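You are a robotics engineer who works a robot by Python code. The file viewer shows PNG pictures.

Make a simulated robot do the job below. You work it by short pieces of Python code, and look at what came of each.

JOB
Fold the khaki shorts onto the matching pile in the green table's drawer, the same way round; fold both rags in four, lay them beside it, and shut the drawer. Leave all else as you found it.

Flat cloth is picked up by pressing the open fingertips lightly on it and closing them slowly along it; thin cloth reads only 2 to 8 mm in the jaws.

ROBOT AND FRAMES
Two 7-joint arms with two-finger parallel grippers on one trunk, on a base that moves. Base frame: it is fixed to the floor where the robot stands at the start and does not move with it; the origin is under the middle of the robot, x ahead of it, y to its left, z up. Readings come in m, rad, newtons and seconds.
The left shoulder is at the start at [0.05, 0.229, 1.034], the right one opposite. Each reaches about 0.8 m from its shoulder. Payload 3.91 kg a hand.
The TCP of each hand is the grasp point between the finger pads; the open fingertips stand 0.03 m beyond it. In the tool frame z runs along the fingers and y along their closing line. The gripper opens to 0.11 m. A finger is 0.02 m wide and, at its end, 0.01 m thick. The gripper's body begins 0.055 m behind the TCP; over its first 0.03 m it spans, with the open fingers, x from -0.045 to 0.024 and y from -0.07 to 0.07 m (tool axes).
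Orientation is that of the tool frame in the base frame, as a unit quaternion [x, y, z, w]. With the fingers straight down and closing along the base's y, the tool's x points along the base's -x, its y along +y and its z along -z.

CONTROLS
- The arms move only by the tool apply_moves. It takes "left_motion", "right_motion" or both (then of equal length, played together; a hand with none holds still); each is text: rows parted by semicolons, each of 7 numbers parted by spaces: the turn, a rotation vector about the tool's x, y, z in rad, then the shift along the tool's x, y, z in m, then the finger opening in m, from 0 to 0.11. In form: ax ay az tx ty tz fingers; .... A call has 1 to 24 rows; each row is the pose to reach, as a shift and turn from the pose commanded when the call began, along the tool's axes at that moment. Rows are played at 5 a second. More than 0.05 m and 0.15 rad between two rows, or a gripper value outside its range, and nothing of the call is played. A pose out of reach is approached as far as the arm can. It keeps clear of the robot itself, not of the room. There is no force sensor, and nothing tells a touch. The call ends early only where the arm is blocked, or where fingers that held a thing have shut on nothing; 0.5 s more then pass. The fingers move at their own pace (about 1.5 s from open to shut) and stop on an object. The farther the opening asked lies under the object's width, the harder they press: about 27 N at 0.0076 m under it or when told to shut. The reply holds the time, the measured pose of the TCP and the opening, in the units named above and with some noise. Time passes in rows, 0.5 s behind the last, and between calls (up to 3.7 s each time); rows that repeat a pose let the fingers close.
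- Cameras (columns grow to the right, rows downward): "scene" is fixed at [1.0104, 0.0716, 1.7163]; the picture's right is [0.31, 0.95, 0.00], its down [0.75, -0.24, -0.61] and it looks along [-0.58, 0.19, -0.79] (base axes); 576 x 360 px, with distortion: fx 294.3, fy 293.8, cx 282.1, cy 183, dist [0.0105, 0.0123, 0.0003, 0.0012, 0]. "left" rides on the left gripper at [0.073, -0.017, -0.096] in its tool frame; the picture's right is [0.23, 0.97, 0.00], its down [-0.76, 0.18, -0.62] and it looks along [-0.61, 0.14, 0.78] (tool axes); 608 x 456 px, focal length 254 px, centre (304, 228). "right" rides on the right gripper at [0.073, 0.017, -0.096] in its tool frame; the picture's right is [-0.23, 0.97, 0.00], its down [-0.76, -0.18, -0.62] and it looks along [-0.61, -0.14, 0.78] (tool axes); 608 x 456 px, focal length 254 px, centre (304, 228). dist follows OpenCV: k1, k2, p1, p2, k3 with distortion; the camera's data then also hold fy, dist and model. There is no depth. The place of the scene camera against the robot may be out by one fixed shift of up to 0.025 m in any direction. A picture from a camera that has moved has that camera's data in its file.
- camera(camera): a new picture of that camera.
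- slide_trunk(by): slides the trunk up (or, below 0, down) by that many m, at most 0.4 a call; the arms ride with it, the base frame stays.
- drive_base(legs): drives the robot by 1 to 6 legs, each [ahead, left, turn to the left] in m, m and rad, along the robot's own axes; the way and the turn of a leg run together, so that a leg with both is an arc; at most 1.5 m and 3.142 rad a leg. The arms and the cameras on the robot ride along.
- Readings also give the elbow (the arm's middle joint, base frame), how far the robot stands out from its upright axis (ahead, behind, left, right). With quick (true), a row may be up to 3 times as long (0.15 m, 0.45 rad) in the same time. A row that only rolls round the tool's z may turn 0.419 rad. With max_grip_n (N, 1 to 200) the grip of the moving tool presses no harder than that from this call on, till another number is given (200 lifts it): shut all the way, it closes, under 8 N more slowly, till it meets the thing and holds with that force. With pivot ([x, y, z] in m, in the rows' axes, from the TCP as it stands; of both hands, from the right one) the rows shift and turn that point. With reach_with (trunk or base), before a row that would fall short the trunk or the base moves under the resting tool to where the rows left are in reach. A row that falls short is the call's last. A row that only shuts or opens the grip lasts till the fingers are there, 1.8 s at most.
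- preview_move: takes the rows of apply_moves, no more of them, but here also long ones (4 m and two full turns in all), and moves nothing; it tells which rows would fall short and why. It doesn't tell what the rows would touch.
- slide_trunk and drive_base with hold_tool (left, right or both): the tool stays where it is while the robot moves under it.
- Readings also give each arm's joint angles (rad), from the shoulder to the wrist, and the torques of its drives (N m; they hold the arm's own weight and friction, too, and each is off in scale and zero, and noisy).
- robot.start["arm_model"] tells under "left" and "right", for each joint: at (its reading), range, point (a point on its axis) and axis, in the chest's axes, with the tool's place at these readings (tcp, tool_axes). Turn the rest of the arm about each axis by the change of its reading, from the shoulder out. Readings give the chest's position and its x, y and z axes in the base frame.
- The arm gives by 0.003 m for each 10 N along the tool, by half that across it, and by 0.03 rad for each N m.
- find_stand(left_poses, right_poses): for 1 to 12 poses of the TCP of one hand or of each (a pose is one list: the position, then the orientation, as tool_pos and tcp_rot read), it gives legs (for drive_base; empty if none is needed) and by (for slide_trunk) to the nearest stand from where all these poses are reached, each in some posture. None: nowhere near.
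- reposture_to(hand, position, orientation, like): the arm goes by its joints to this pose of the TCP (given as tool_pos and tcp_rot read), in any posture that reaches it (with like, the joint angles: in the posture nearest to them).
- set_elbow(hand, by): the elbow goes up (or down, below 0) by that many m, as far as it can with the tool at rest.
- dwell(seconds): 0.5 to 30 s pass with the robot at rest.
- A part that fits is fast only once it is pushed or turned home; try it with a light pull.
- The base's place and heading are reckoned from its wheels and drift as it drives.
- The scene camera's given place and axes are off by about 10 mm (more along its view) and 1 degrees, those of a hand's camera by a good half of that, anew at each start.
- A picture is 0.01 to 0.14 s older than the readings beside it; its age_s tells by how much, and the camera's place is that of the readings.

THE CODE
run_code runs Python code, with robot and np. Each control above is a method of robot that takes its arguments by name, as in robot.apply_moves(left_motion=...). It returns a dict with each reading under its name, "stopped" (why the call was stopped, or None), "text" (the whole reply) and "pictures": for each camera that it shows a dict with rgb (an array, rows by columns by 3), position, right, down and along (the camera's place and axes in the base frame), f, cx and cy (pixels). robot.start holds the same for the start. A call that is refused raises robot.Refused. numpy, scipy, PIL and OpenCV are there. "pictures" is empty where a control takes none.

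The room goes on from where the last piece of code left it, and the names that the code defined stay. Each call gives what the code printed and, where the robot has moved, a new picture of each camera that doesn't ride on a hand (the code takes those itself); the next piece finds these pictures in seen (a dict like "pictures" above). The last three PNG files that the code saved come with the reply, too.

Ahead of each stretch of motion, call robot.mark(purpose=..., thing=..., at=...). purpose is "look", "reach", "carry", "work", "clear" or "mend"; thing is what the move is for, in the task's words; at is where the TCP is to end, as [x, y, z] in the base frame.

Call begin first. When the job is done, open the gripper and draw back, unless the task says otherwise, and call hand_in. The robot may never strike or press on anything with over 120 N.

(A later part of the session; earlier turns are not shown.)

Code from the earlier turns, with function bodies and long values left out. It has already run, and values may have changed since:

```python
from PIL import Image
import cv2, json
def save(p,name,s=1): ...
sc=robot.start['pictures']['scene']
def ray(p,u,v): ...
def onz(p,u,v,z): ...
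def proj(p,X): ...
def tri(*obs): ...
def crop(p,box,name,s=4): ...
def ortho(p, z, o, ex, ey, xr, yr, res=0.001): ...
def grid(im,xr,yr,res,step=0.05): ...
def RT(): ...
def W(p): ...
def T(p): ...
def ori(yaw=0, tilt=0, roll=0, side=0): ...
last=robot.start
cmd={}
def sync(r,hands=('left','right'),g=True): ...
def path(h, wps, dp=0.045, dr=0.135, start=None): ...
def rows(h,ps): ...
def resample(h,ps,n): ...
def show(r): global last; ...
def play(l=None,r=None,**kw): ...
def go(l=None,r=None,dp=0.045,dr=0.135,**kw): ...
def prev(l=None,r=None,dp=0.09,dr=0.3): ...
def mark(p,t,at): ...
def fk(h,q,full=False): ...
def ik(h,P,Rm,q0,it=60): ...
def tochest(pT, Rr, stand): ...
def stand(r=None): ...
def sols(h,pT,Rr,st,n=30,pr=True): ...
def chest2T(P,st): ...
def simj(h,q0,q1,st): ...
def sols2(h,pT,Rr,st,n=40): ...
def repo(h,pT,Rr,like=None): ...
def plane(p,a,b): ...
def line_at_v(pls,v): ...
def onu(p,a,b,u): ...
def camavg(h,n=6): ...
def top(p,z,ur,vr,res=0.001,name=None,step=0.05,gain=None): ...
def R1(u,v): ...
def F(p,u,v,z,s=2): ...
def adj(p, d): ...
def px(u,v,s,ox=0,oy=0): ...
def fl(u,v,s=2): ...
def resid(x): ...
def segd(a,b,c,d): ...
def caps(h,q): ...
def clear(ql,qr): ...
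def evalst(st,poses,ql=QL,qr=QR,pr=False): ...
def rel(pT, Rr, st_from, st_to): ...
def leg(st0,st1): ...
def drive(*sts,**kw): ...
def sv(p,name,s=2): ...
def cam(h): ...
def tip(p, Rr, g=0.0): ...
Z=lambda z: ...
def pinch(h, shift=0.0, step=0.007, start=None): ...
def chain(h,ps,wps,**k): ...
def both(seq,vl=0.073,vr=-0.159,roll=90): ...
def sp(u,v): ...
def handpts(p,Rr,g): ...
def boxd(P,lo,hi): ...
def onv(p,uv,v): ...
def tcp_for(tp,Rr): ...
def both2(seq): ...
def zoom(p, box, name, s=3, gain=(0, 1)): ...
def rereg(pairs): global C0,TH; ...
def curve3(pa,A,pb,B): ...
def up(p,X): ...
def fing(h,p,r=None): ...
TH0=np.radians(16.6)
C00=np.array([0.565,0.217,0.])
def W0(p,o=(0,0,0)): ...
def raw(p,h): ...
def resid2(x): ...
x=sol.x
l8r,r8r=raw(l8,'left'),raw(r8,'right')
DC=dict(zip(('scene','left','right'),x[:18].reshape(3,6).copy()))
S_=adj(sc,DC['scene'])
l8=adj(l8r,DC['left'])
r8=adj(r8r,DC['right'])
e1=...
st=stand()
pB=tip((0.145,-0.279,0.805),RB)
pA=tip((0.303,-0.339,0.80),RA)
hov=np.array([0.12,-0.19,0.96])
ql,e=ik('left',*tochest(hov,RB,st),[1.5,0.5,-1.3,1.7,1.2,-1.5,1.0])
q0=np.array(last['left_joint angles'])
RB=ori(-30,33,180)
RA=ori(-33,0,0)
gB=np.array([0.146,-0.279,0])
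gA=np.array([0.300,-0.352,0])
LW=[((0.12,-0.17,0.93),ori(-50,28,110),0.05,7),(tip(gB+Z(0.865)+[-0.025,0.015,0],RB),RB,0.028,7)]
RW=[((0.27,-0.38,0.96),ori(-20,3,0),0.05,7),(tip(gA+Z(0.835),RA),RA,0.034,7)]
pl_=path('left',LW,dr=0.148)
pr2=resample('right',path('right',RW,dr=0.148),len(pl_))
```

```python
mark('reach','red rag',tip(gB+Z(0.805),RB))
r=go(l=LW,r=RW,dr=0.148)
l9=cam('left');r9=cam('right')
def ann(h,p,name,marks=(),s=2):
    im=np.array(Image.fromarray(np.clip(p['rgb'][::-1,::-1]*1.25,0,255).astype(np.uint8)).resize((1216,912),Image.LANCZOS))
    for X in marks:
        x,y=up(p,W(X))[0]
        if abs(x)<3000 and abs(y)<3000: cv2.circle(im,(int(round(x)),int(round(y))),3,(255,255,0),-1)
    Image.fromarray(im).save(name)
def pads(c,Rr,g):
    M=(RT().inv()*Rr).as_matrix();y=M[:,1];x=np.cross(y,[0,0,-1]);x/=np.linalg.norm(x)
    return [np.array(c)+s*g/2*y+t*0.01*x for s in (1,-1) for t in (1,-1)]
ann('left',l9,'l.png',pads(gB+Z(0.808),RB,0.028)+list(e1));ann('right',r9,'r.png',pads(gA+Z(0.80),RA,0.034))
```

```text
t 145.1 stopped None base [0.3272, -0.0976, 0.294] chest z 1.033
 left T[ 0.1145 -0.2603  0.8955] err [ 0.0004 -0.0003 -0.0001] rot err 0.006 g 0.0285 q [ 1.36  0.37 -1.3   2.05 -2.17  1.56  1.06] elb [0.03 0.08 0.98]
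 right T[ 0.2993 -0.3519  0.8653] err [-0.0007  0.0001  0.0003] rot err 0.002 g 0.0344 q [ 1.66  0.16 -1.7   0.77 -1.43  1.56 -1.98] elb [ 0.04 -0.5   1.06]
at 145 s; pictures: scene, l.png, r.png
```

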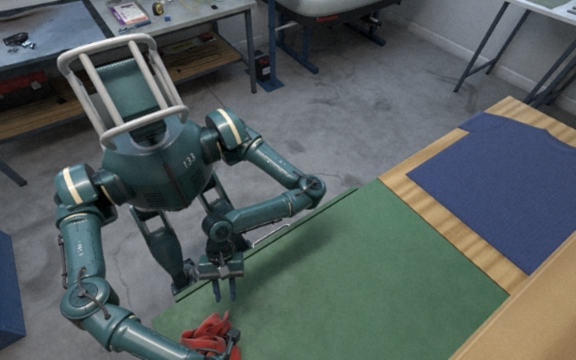

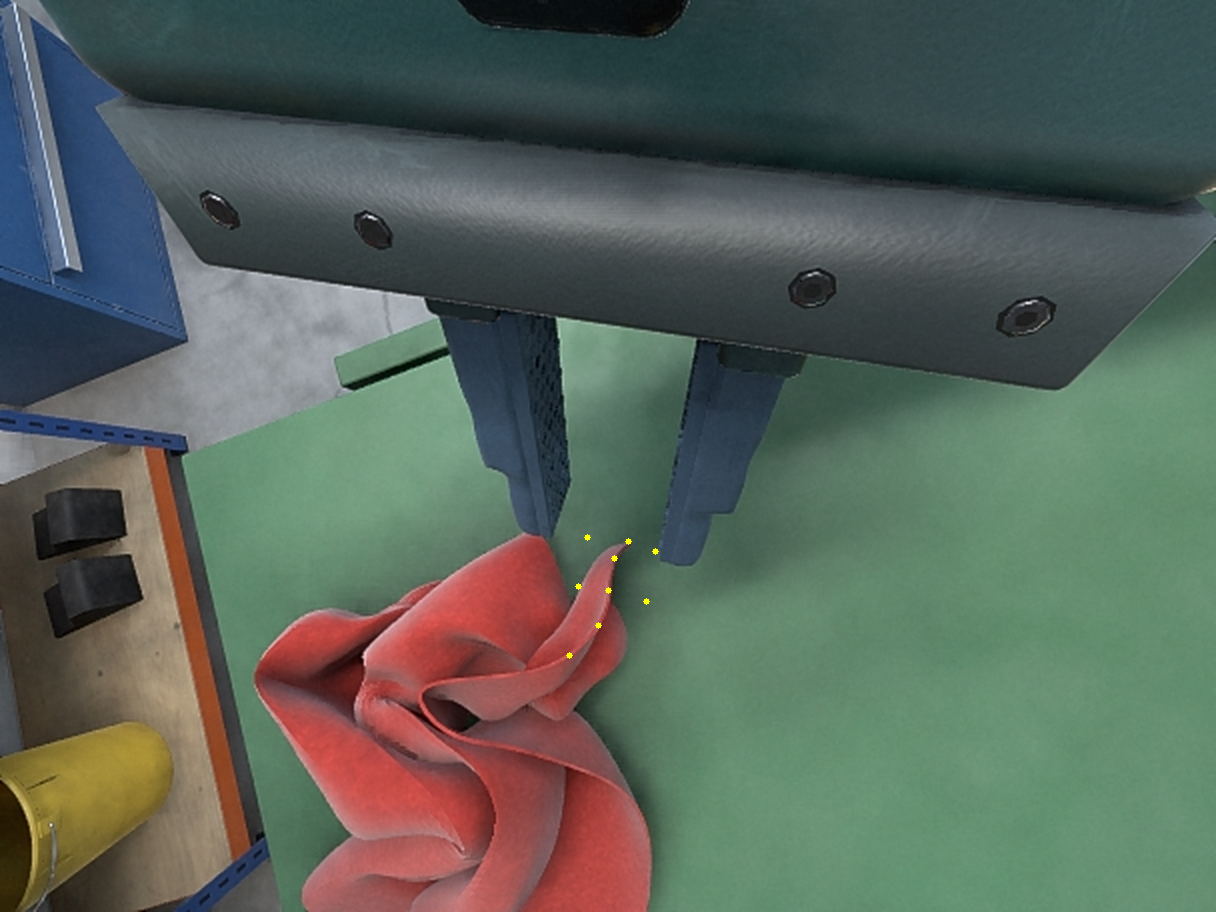

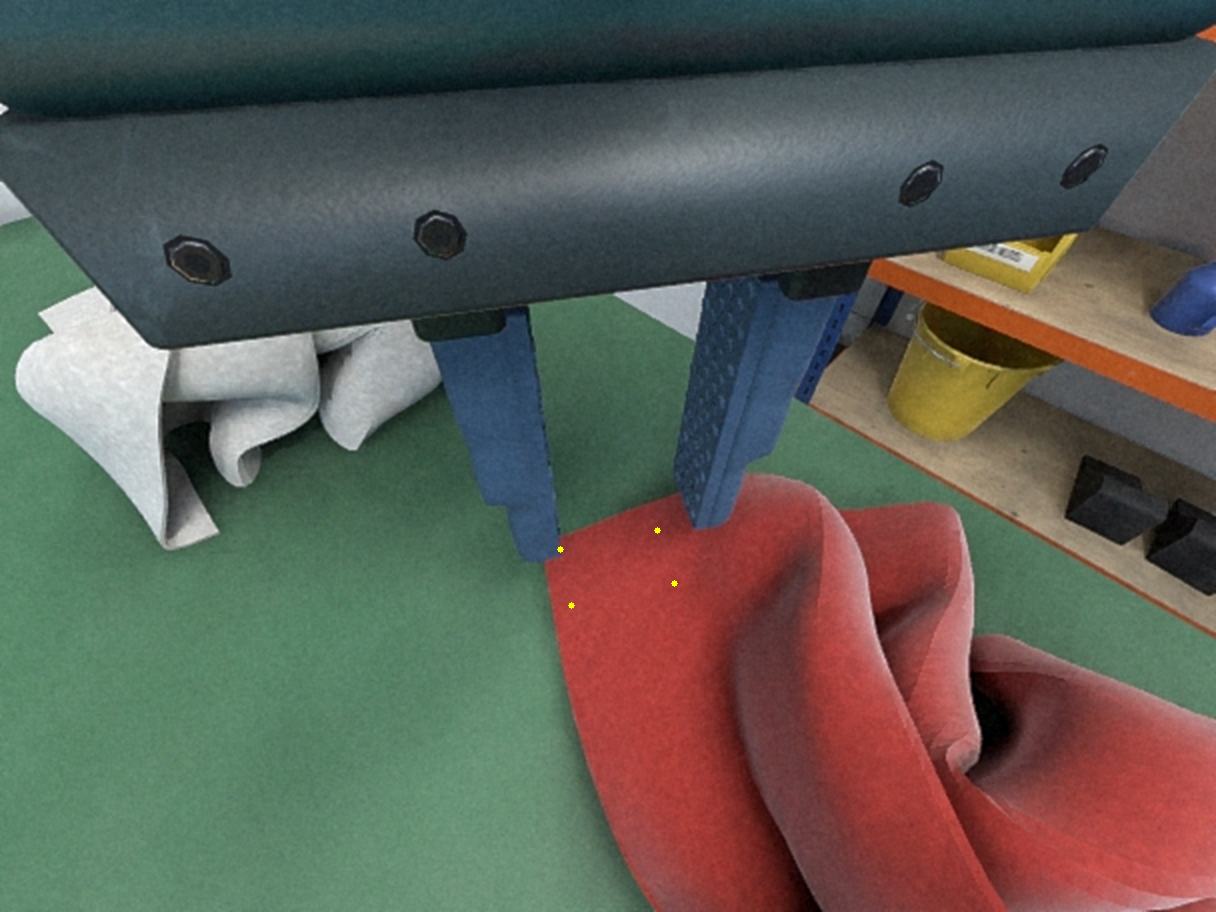

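```python
gB=np.array([0.1412,-0.2785,0])
r=go(l=[(tip(gB+Z(0.83)+[-0.013,0.0075,0],RB),RB,0.028,2),(tip(gB+Z(0.803),RB),RB,0.028,2)],r=[(tip(gA+Z(0.807),RA),RA,0.034,2),(tip(gA+Z(0.796),RA),RA,0.034,2)])
l9=cam('left');r9=cam('right');sv(l9,'l.png',1.5);sv(r9,'r.png',1.5)
```

```text
t 146.3 stopped None base [0.3272, -0.0976, 0.294] chest z 1.033
 left T[ 0.1347 -0.2741  0.8337] err [0.0004 0.0004 0.0001] rot err 0.005 g 0.0285 q [ 1.26  0.35 -1.39  1.94 -2.31  1.44  1.03] elb [0.02 0.07 0.95]
 right T[ 0.3002 -0.3518  0.8287] err [0.0002 0.0002 0.0027] rot err 0.002 g 0.0340 q [ 1.6   0.16 -1.72  0.76 -1.45  1.5  -1.98] elb [ 0.04 -0.5   1.04]
at 146 s; pictures: scene, l.png, r.png
```

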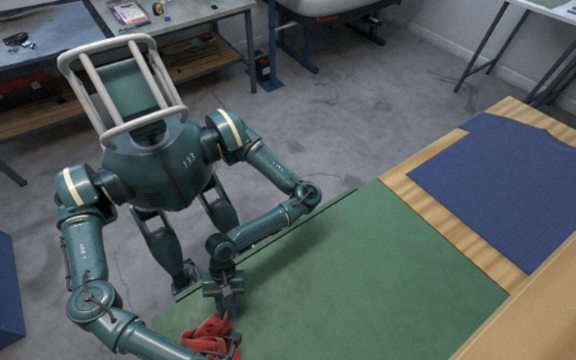

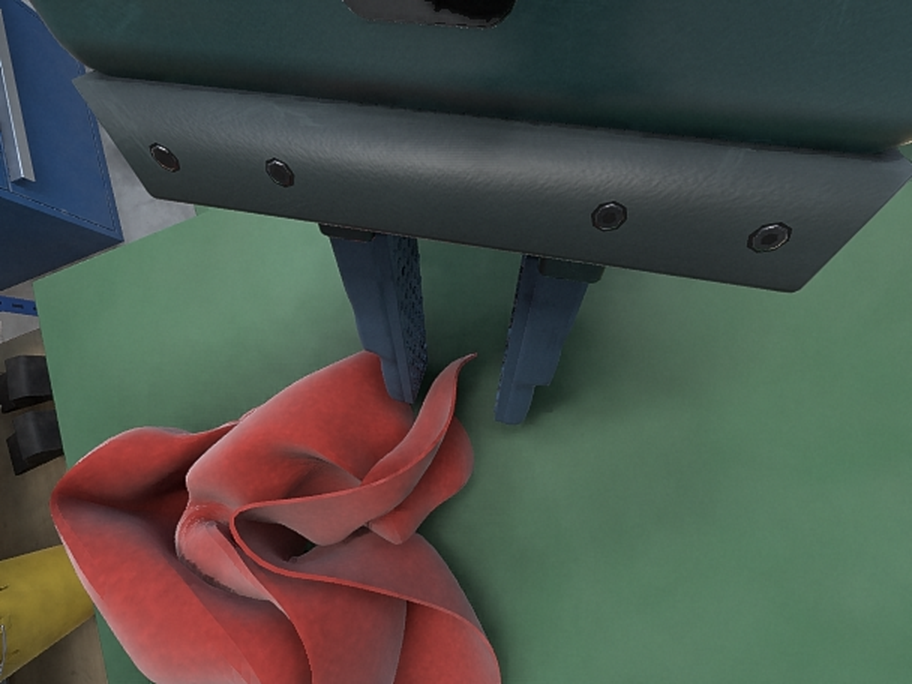

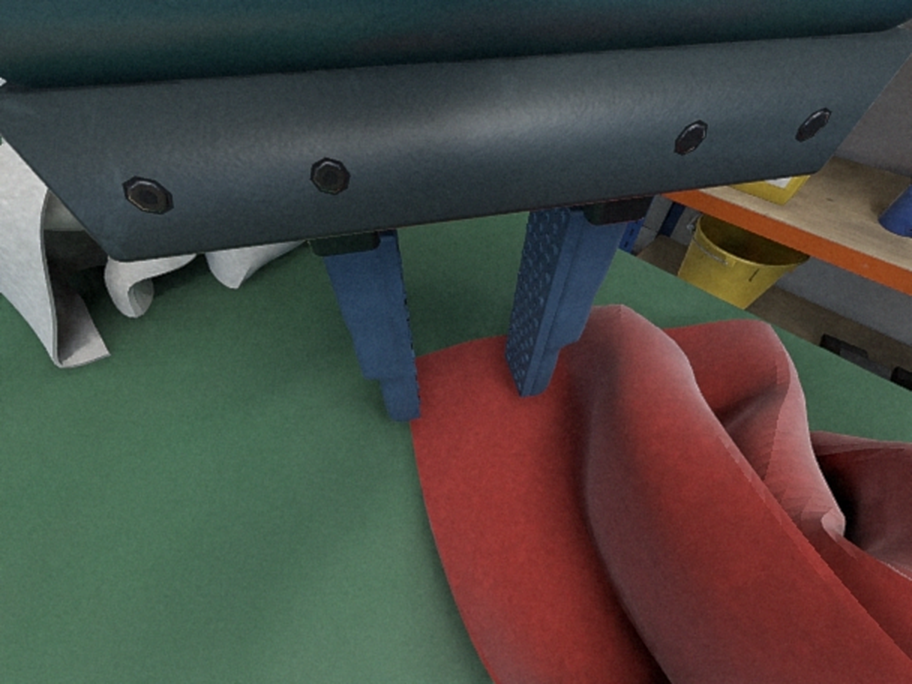

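```python
mark('work','red rag',(0.29,-0.35,0.89))
b=pinch('right',-1,0.006);a=resample('left',pinch('left',0,0.006),len(b))
a=chain('left',a,[(T(a[-1][0])+[0.0,0.005,0.05],ori(-30,22,180),0.0,3)]);b=chain('right',b,[(T(b[-1][0])+[0,0.01,0.055],None,0.0,3)])
r=play(a,b)
l9=cam('left');r9=cam('right');sv(l9,'l.png',1.5);sv(r9,'r.png',1.5)
```

```text
t 149.1 stopped None base [0.3272, -0.0976, 0.294] chest z 1.033
 left T[ 0.1342 -0.2699  0.8834] err [-0.0002 -0.0003 -0.0002] rot err 0.003 g 0.0019 q [ 1.39  0.28 -1.29  1.82 -2.01  1.62  0.94] elb [0.04 0.05 0.98]
 right T[ 0.2918 -0.3536  0.8815] err [-0.0005  0.0002  0.0005] rot err 0.007 g 0.0022 q [ 1.7   0.2  -1.72  0.84 -1.39  1.56 -1.95] elb [ 0.04 -0.51  1.07]
at 149 s; pictures: scene, l.png, r.png
```

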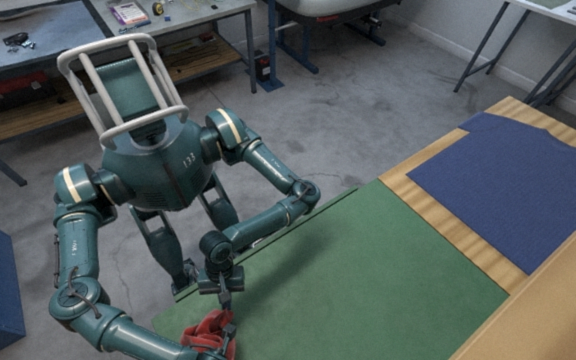

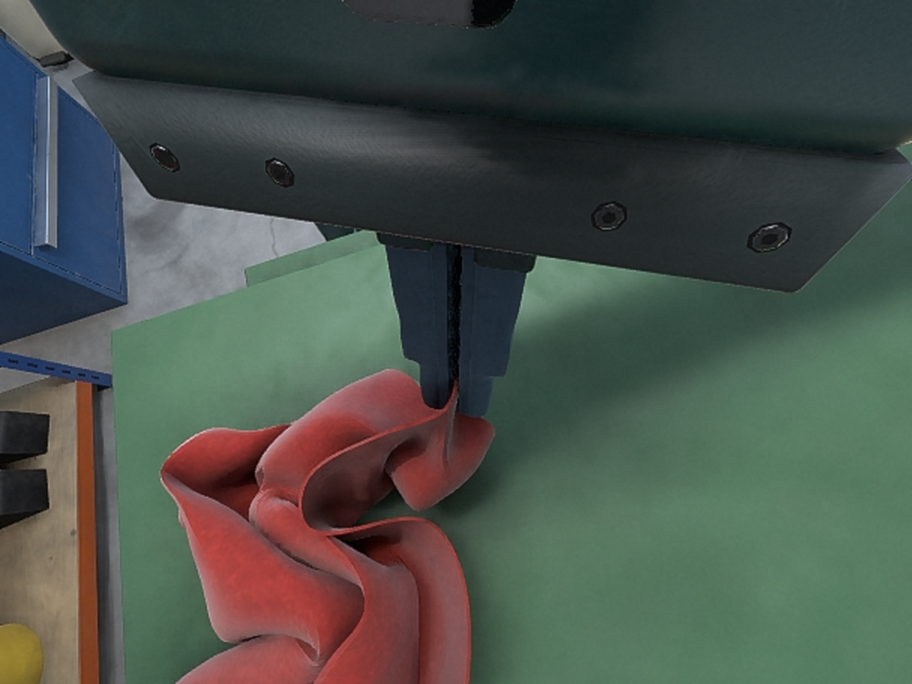

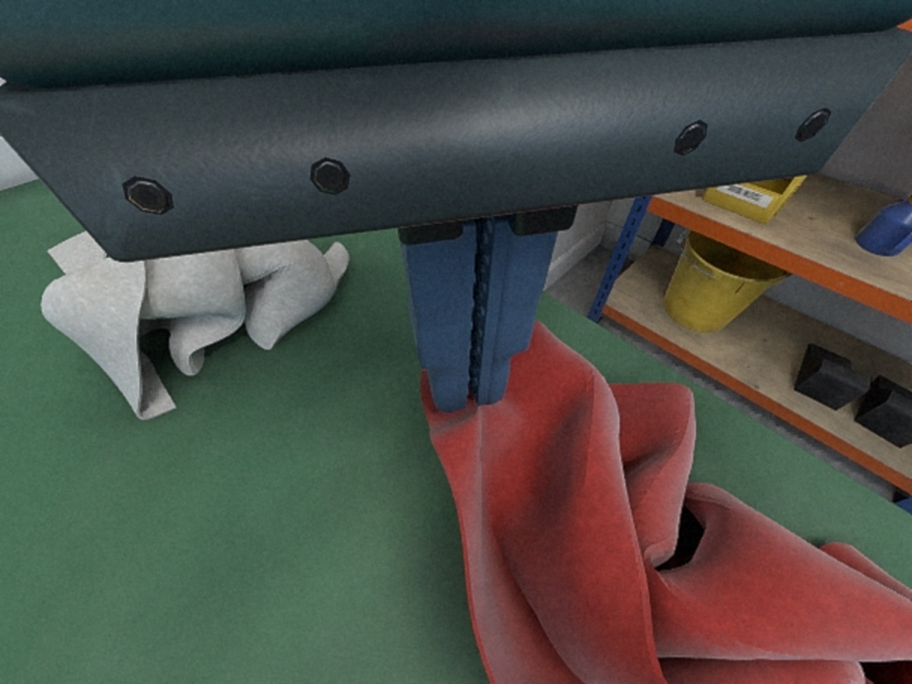

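```python
LW=[((0.16,-0.195,1.0),ori(-52,10,180),None,6),(tcp_for((0.25,-0.085,1.13),ori(0,22,270)),ori(0,22,270),None,8)]
RW=[((0.30,-0.35,1.0),ori(-55,0,0,6),None,6),(tcp_for((0.25,-0.325,1.13),ori(0,22,90)),ori(0,22,90),None,8)]
res=prev(l=LW,r=RW)
pl_=path('left',LW);pr2=resample('right',path('right',RW),len(pl_))
w=evalst(stand(),[((T(a[0]),a[1]),(T(b[0]),b[1])) for a,b in list(zip(pl_,pr2))[1::2]],np.array(last['left_joint angles']),np.array(last['right_joint angles']),True)
if 'every row' in res['text'] and w>0.015:
    mark('work','red rag',LW[-1][0])
    r=go(l=LW,r=RW)
    l9=cam('left');r9=cam('right');sv(l9,'l.png',1.5);sv(r9,'r.png',1.5);s3=cam('scene');crop(s3,(100,200,380,360),'c.png',4)
```

```text
every row is in reach
[ 1.46  0.32 -1.22  1.77 -1.84  1.68  0.74] [ 1.76  0.2  -1.7   0.83 -1.37  1.6  -1.83] err 0.000 0.000 arm 0.024 torso 0.208
[ 1.54  0.34 -1.17  1.68 -1.7   1.76  0.53] [ 1.82  0.19 -1.68  0.8  -1.35  1.63 -1.72] err 0.000 0.000 arm 0.024 torso 0.228
[ 1.61  0.35 -1.13  1.57 -1.59  1.86  0.32] [ 1.88  0.17 -1.66  0.74 -1.33  1.67 -1.62] err 0.000 0.000 arm 0.028 torso 0.233
[ 1.7   0.37 -1.12  1.49 -1.61  1.92  0.06] [ 1.96  0.23 -1.65  0.89 -1.33  1.65 -1.37] err 0.000 0.000 arm 0.020 torso 0.236
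[ 1.79  0.38 -1.13  1.4  -1.64  1.96 -0.22] [ 2.04  0.26 -1.64  0.98 -1.33  1.65 -1.16] err 0.000 0.000 arm 0.020 torso 0.233
[ 1.87  0.39 -1.14  1.29 -1.69  1.98 -0.51] [ 2.13  0.26 -1.64  1.04 -1.34  1.66 -0.96] err 0.000 0.000 arm 0.027 torso 0.224
[ 1.95  0.39 -1.15  1.17 -1.75  1.96 -0.81] [ 2.21  0.25 -1.64  1.05 -1.35  1.69 -0.78] err 0.000 0.000 arm 0.040 torso 0.211
at 149 s; pictures: scene
```

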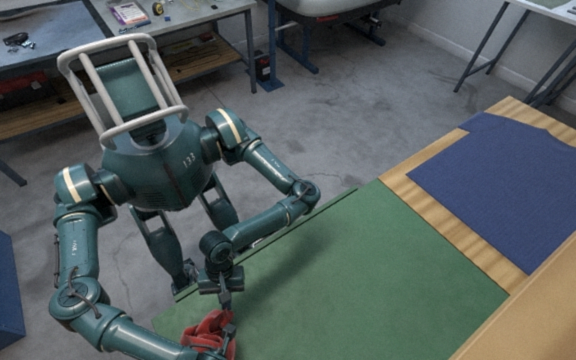

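```python
def orr(t,roll,lean=0): # forward tilt t about v, lean>0: fingers point to +v
    return ori(0,t,roll,lean)
Rl=orr(22,270,-10);Rr_=orr(22,90,0)
LW=[((0.155,-0.19,1.0),ori(-52,16,180),None,6),(tcp_for((0.25,-0.085,1.13),Rl),Rl,None,8)]
RW=[((0.30,-0.35,1.0),ori(-55,0,0,6),None,6),(tcp_for((0.25,-0.325,1.13),Rr_),Rr_,None,8)]
res=prev(l=LW,r=RW)
if 'every row' in res['text']:
    mark('work','red rag',LW[-1][0])
    r=go(l=LW,r=RW)
    l9=cam('left');r9=cam('right');sv(l9,'l.png',1.5);sv(r9,'r.png',1.5);s3=cam('scene');crop(s3,(100,200,380,360),'c.png',4)
```

```text
every row is in reach
t 152.7 stopped None base [0.3273, -0.0976, 0.294] chest z 1.032
 left T[ 0.239  -0.08    1.1573] err [ 0.0001 -0.0002 -0.0001] rot err 0.003 g 0.0019 q [ 1.98  0.5  -1.22  1.21 -1.55  1.8  -0.83] elb [-0.01  0.12  1.15]
 right T[ 0.238  -0.3251  1.1584] err [-0.0008 -0.0001  0.0006] rot err 0.007 g 0.0022 q [ 2.2   0.24 -1.61  1.04 -1.36  1.7  -0.78] elb [-0.02 -0.53  1.21]
at 154 s; pictures: scene, l.png, r.png, c.png
```

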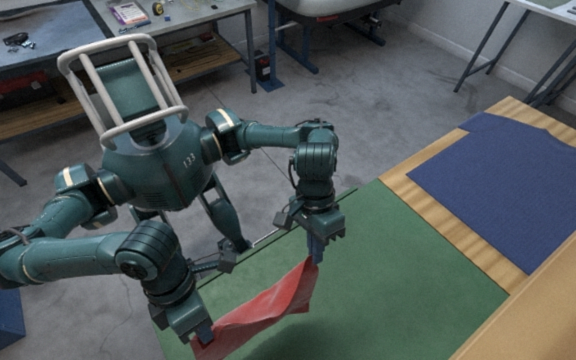

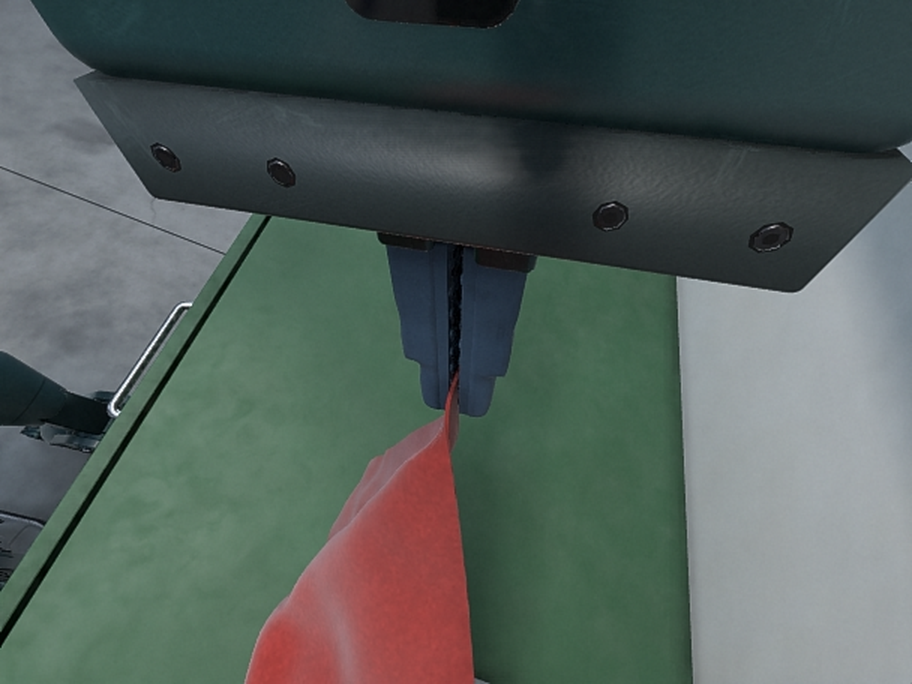

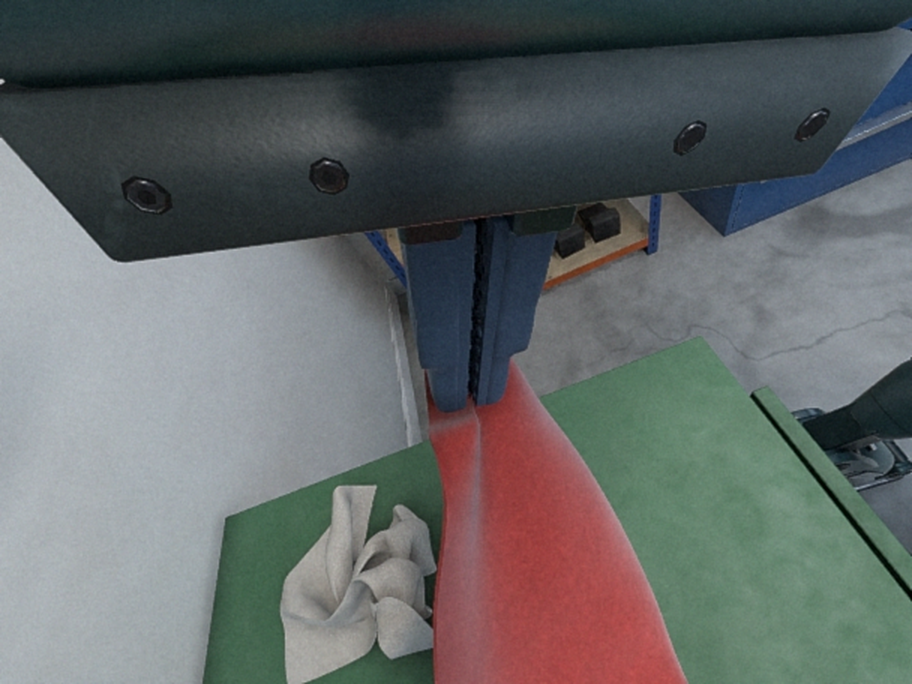

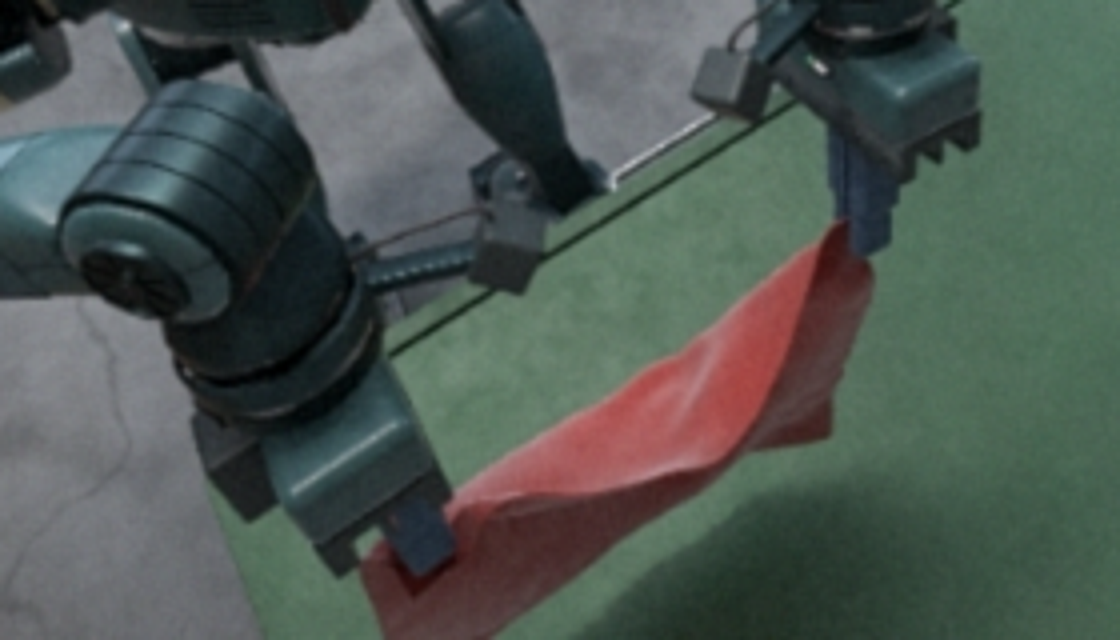

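```python
mark('work','red rag',(0.29,0.33,1.16))
LW=[(tcp_for((0.29,-0.070,1.135),Rl),Rl,None,3)];RW=[(tcp_for((0.29,-0.333,1.135),Rr_),Rr_,None,3)]
res=prev(l=LW,r=RW)
if 'every row' in res['text']:
    r=go(l=LW,r=RW)
    s=stand();r=drive((-0.328,s[1]+0.39,0))
    l9=cam('left');r9=cam('right');sv(l9,'l.png',1.5);sv(r9,'r.png',1.5);s3=cam('scene');crop(s3,(270,150,570,360),'c.png',4)
```

```text
every row is in reach
t 155.4 stopped None base [0.3272, -0.0976, 0.294] chest z 1.032
 left T[ 0.2788 -0.0652  1.1625] err [-0.0001 -0.0004  0.0001] rot err 0.005 g 0.0019 q [ 2.    0.42 -1.25  0.96 -1.6   1.78 -1.  ] elb [0.   0.1  1.16]
 right T[ 0.2785 -0.3334  1.1628] err [-0.0003 -0.0004 -0.    ] rot err 0.003 g 0.0022 q [ 2.17  0.13 -1.63  0.76 -1.4   1.7  -0.96] elb [-0.01 -0.49  1.21]
t 159.5 stopped None base [0.2023, 0.2642, 0.307] chest z 1.032
 left T[0.2666 0.3304 1.1621] err [0. 0. 0.] rot err 0.000 g 0.0019 q [ 2.    0.42 -1.25  0.96 -1.6   1.78 -1.  ] elb [-0.01  0.49  1.16]
 right T[0.2705 0.0623 1.163 ] err [0. 0. 0.] rot err 0.000 g 0.0022 q [ 2.17  0.13 -1.63  0.76 -1.4   1.7  -0.95] elb [-0.02 -0.1   1.21]
stand [-0.324  0.149 -0.152  1.032]
at 160 s; pictures: scene, l.png, r.png, c.png
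```

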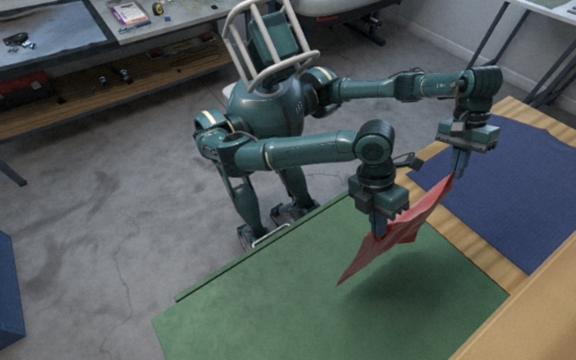

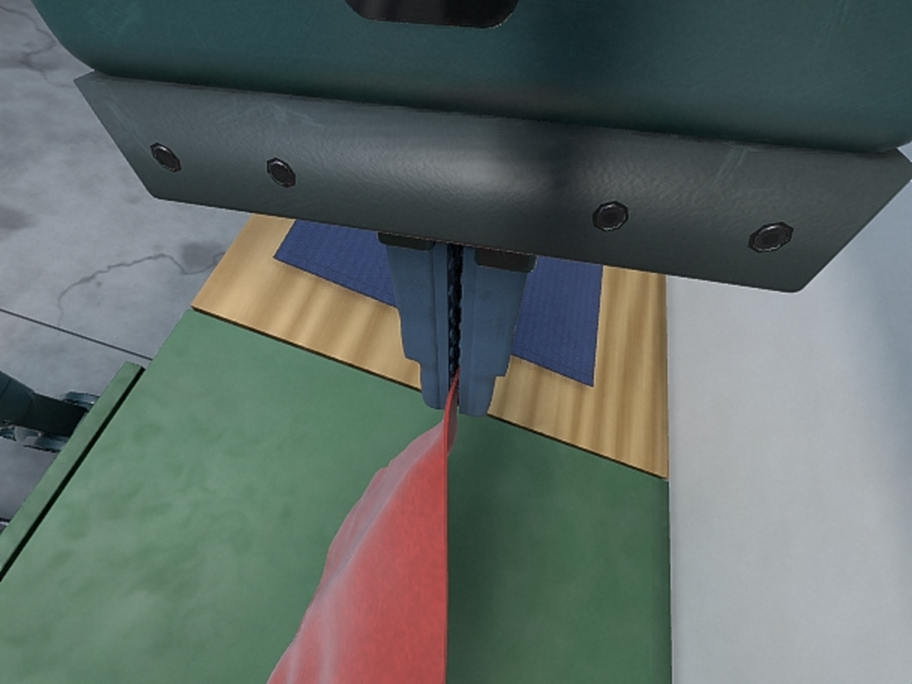

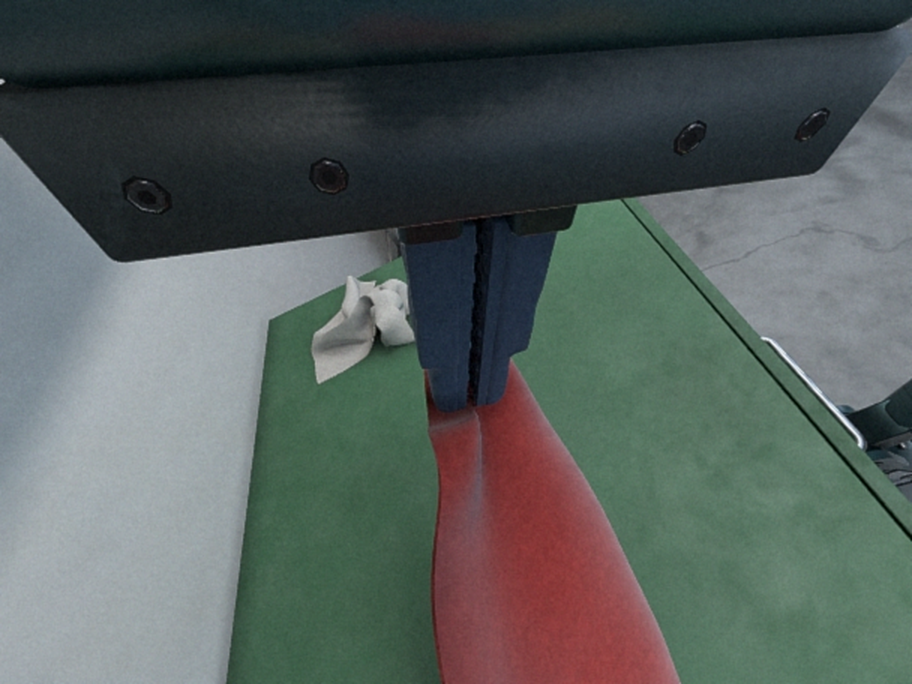

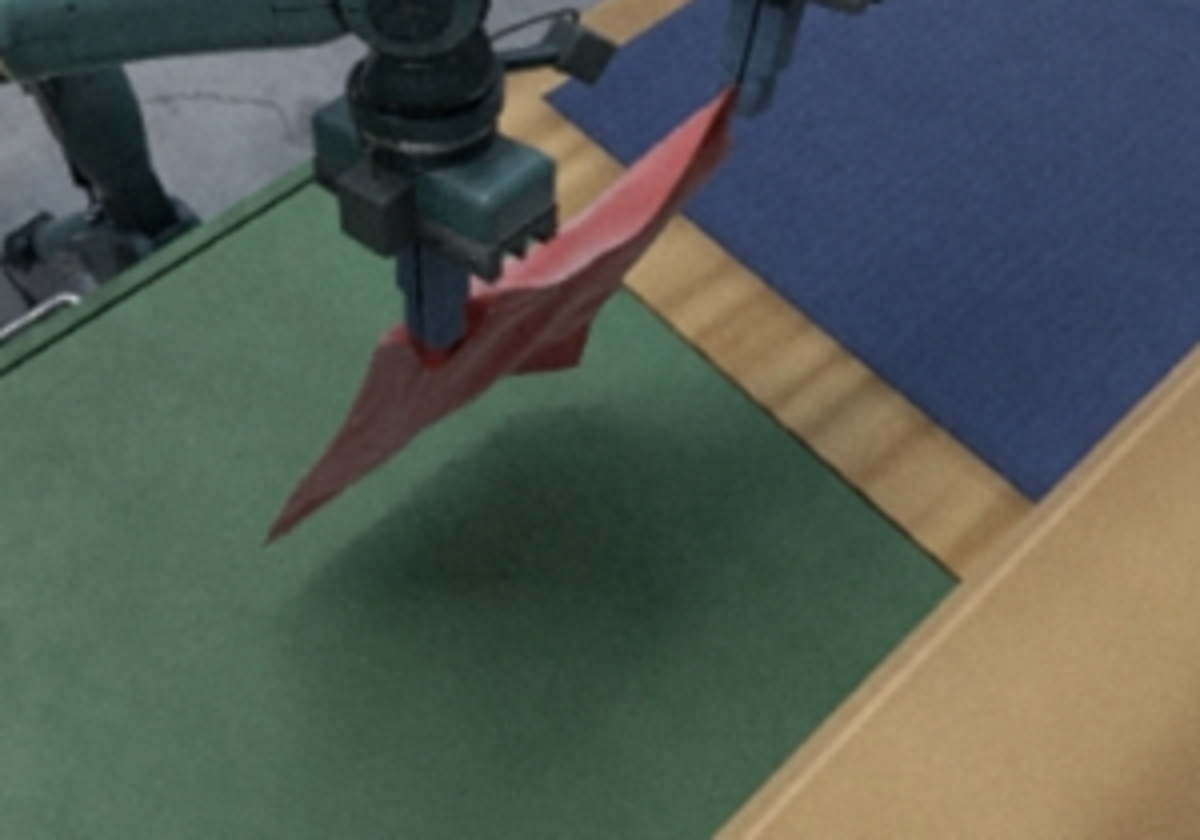

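```python
ZT=0.796
rereg([(F(l9,192,308,ZT,1.5),(0.029,0.437)),(F(l9,667,478,ZT,1.5),(0.7226,0.437)),(F(r9,270,320,ZT,1.5),(0.7226,-0.466)),(F(r9,228,680,ZT,1.5),(0.7226,None)),(F(r9,908,535,ZT,1.5),(0.029,None))])
s3=cam('scene')
for z in (0.83,0.85,0.87): print(z,T(onz(s3,*px(265,545,4,270,150),z)),T(onz(s3,*px(580,365,4,270,150),z)))
print('tips',T(cmd['left'][0]+cmd['left'][1].apply([0,0,0.03])),T(cmd['right'][0]+cmd['right'][1].apply([0,0,0.03])))
for uv in ((620,247),(560,280),(680,175)):
    o,d=ray(s3,*px(*uv,4,270,150))
    pl_=plane(l9,fl(447,450,1.5),fl(446,680,1.5));o=T(o);d=RT().inv().apply(d);t=(pl_[0]-o)@pl_[1]/(d@pl_[1]);print(uv,o+t*d)
```

```text
rereg [0.0075 0.0036] 0.29704164462679516 [ 0.0021 -0.      0.0002 -0.0002  0.0011  0.0002 -0.0003 -0.0031  0.0002]
0.83 [0.2641 0.0161 0.83  ] [0.2978 0.3187 0.83  ]
0.85 [0.2674 0.0094 0.85  ] [0.3003 0.3051 0.85  ]
0.87 [0.2707 0.0027 0.87  ] [0.3027 0.2914 0.87  ]
tips [0.2719 0.3205 1.1347] [0.2745 0.0575 1.1352]
(620, 247) [0.3008 0.1826 1.1387]
(560, 280) [0.3051 0.1059 1.1834]
(680, 175) [0.2849 0.2653 1.1228]
at 160 s; pictures: none, as the robot has not moved
```

```python
def two(seq,vl,vr,dzr=0.0,leanl=-10,leanr=0,rl=270,rr=90):
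    LW=[];RW=[]
    for s in seq:
        u,z,t=s[:3];a=orr(t,rl,leanl);b=orr(t,rr,leanr)
        LW.append((tcp_for((u,vl,z),a),a,None)+tuple(s[3:]));RW.append((tcp_for((u,vr,z-dzr),b),b,None)+tuple(s[3:]))
    return LW,RW
LW,RW=two([(0.315,1.108,22,3),(0.275,1.075,20,2),(0.17,1.005,16,5),(0.035,0.945,10,6)],0.335,0.071,0.022)
res=prev(l=LW,r=RW)
if 'every row' in res['text']:
    mark('work','red rag',LW[-1][0])
    r=go(l=LW,r=RW)
    l9=cam('left');r9=cam('right');sv(l9,'l.png',1.5);sv(r9,'r.png',1.5);s3=camavg('scene',3);top(s3,0.798,(-0.05,0.4),(-0.05,0.45),0.0006,'c.png')
```

```text
every row is in reach
t 163.5 stopped None base [0.2023, 0.2644, 0.307] chest z 1.032
 left T[0.0301 0.3413 0.9739] err [ 0.0002  0.0011 -0.0002] rot err 0.003 g 0.0019 q [ 1.65  1.04 -1.17  2.23 -1.36  1.68 -0.36] elb [-0.11  0.64  1.05]
 right T[0.0297 0.0712 0.9526] err [-0.0001  0.0002  0.0001] rot err 0.006 g 0.0022 q [ 2.02  0.55 -1.66  2.11 -1.34  1.5  -0.03] elb [-0.04 -0.23  1.15]
at 164 s; pictures: scene, l.png, r.png, c.png
```

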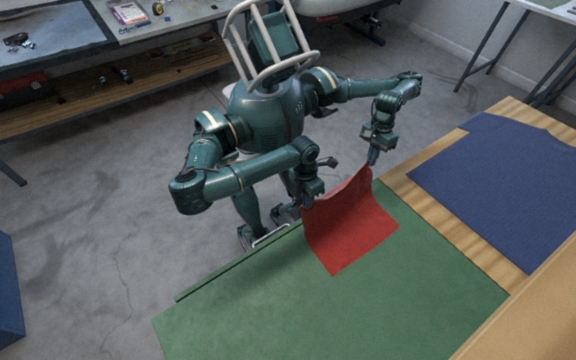

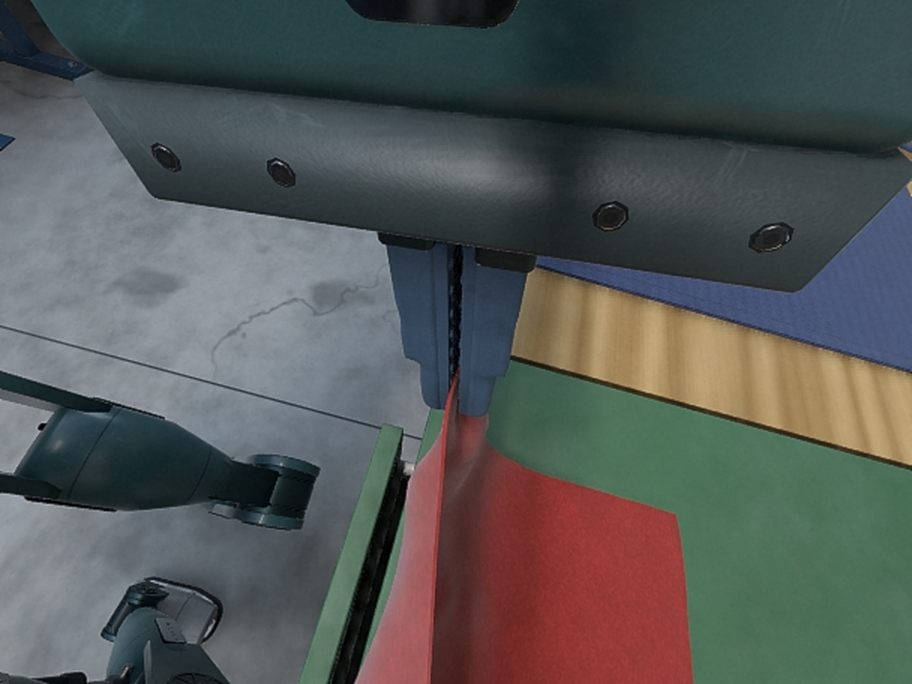

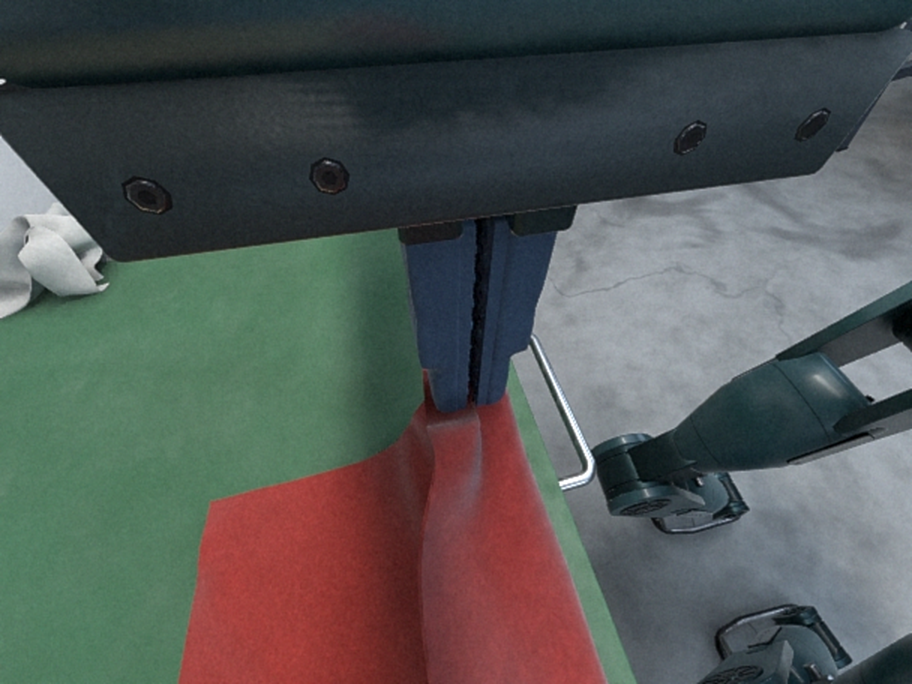

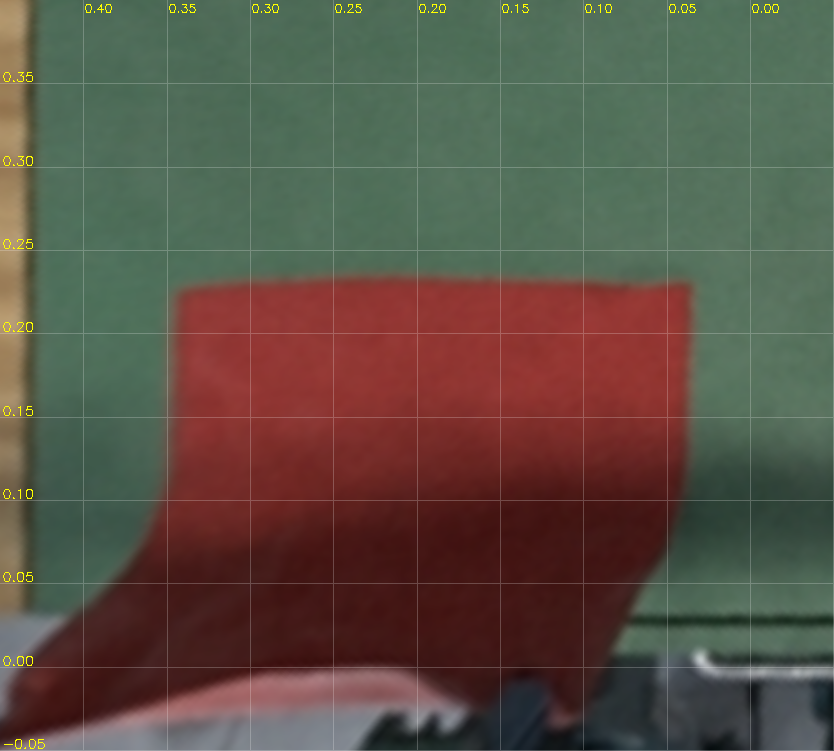

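```python
def wp(u,v,z,Rr,g=None,n=1): return (tcp_for((u,v,z),Rr),Rr,g,n)
print(F(l9,676,515,0.798,1.5),F(r9,211,502,0.798,1.5))
LW=[wp(0.09,0.335,0.935,orr(2,270,-10),n=3),wp(0.16,0.335,0.885,orr(-8,270,-10),n=3),wp(0.203,0.334,0.835,orr(-15,270,-10),n=3),wp(0.216,0.334,0.809,orr(-18,270,-10),n=3)]
RW=[wp(0.087,0.071,0.913,orr(2,90),n=3),wp(0.145,0.071,0.87,orr(-8,90),n=3),wp(0.182,0.069,0.83,orr(-13,90),n=3),wp(0.194,0.068,0.809,orr(-15,90),n=3)]
res=prev(l=LW,r=RW)
if 'every row' in res['text']:
    mark('work','red rag',LW[-1][0])
    r=go(l=LW,r=RW)
    l9=cam('left');r9=cam('right');sv(l9,'l.png',1.5);sv(r9,'r.png',1.5);s3=camavg('scene',3);top(s3,0.80,(-0.05,0.4),(-0.05,0.45),0.0006,'c.png')
```

```text
[0.2235 0.3406 0.798 ] [0.2284 0.032  0.798 ]
every row is in reach
t 166.8 stopped None base [0.2023, 0.2644, 0.307] chest z 1.032
 left T[0.2251 0.3402 0.8373] err [-0.      0.001   0.0002] rot err 0.007 g 0.0019 q [ 1.47  0.44 -1.4   0.93 -1.42  1.8  -1.03] elb [0.01 0.49 1.01]
 right T[0.2021 0.0683 0.8376] err [ 0.0003  0.0003 -0.0004] rot err 0.004 g 0.0022 q [ 1.64  0.21 -1.76  1.   -1.23  1.65 -0.8 ] elb [ 0.02 -0.13  1.05]
at 167 s; pictures: scene, l.png, r.png, c.png
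```

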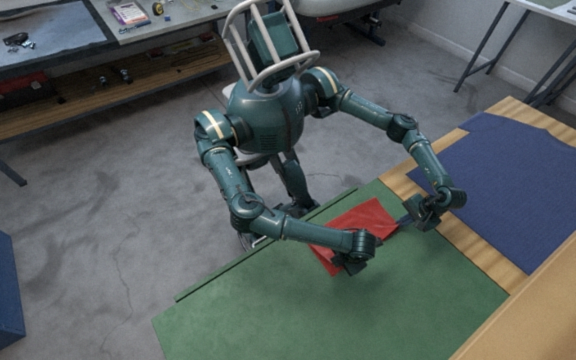

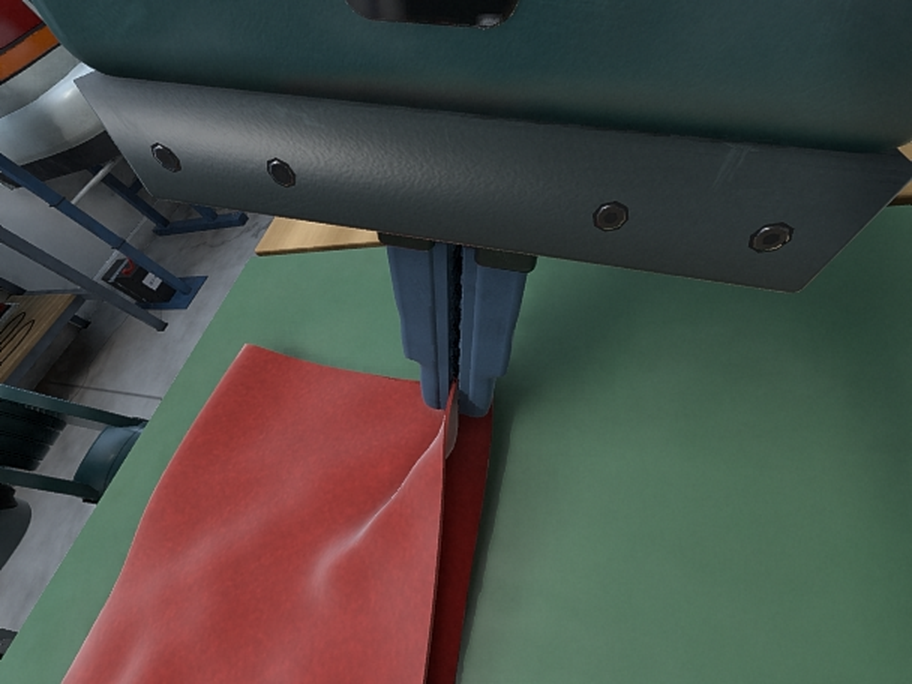

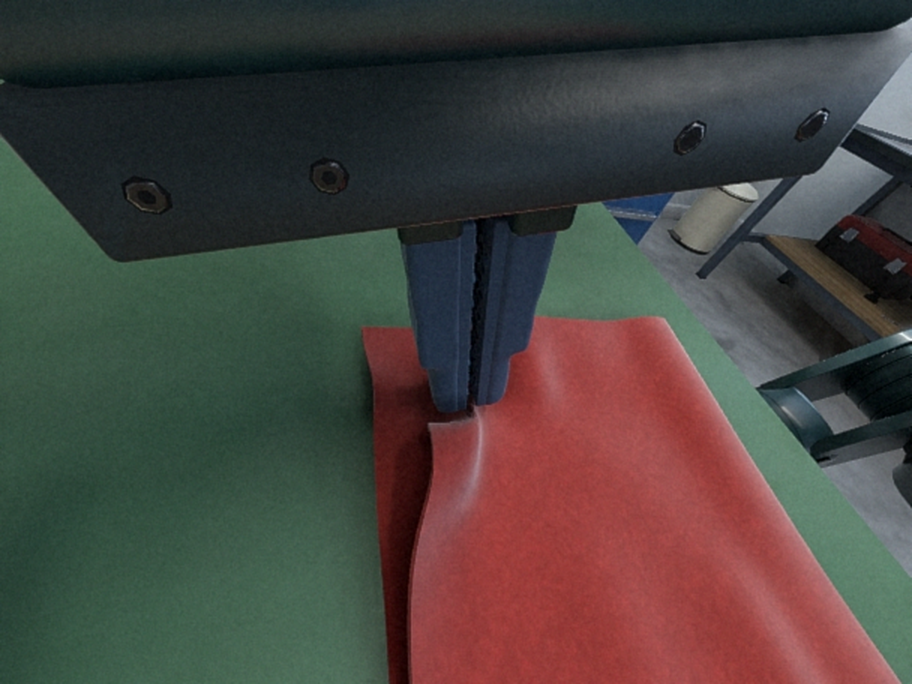

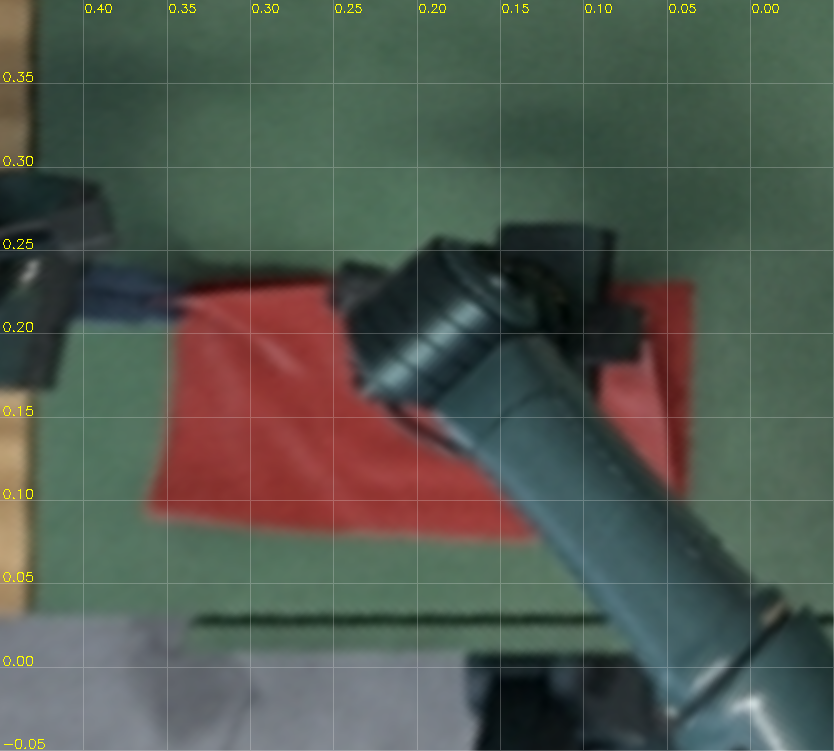

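```python
a=orr(-18,270,-10);b=orr(-15,90)
LW=[wp(0.216,0.329,0.807,a,n=1),wp(0.229,0.329,0.809,a,0.03,3),wp(0.262,0.329,0.809,a,0.035,3),wp(0.262,0.335,0.85,orr(-8,270,-10),0.04,2),wp(0.22,0.35,0.92,orr(5,270,-10),0.04,3)]
RW=[wp(0.195,0.063,0.807,b,n=1),wp(0.208,0.062,0.808,b,0.03,3),wp(0.250,0.060,0.8085,b,0.035,3),wp(0.252,0.055,0.85,orr(-8,90),0.04,2),wp(0.21,-0.01,0.92,orr(5,90),0.04,3)]
res=prev(l=LW,r=RW)
if 'every row' in res['text']:
    mark('clear','red rag',LW[-1][0])
    r=go(l=LW,r=RW)
    l9=cam('left');r9=cam('right');sv(l9,'l.png',1.5);sv(r9,'r.png',1.5);s3=camavg('scene',3);top(s3,0.80,(-0.05,0.4),(-0.05,0.45),0.0006,'c.png')
```

```text
every row is in reach
t 169.8 stopped None base [0.2023, 0.2644, 0.307] chest z 1.032
 left T[0.2172 0.3554 0.95  ] err [-0.0002  0.0002  0.0006] rot err 0.008 g 0.0407 q [ 1.64  0.7  -1.34  1.4  -1.5   1.67 -0.85] elb [-0.03  0.56  1.05]
 right T[ 0.2074 -0.0103  0.9495] err [ 0.     -0.0003 -0.0004] rot err 0.008 g 0.0407 q [ 1.92  0.54 -1.77  1.42 -1.34  1.54 -0.72] elb [-0.02 -0.22  1.12]
at 170 s; pictures: scene, l.png, r.png, c.png
```

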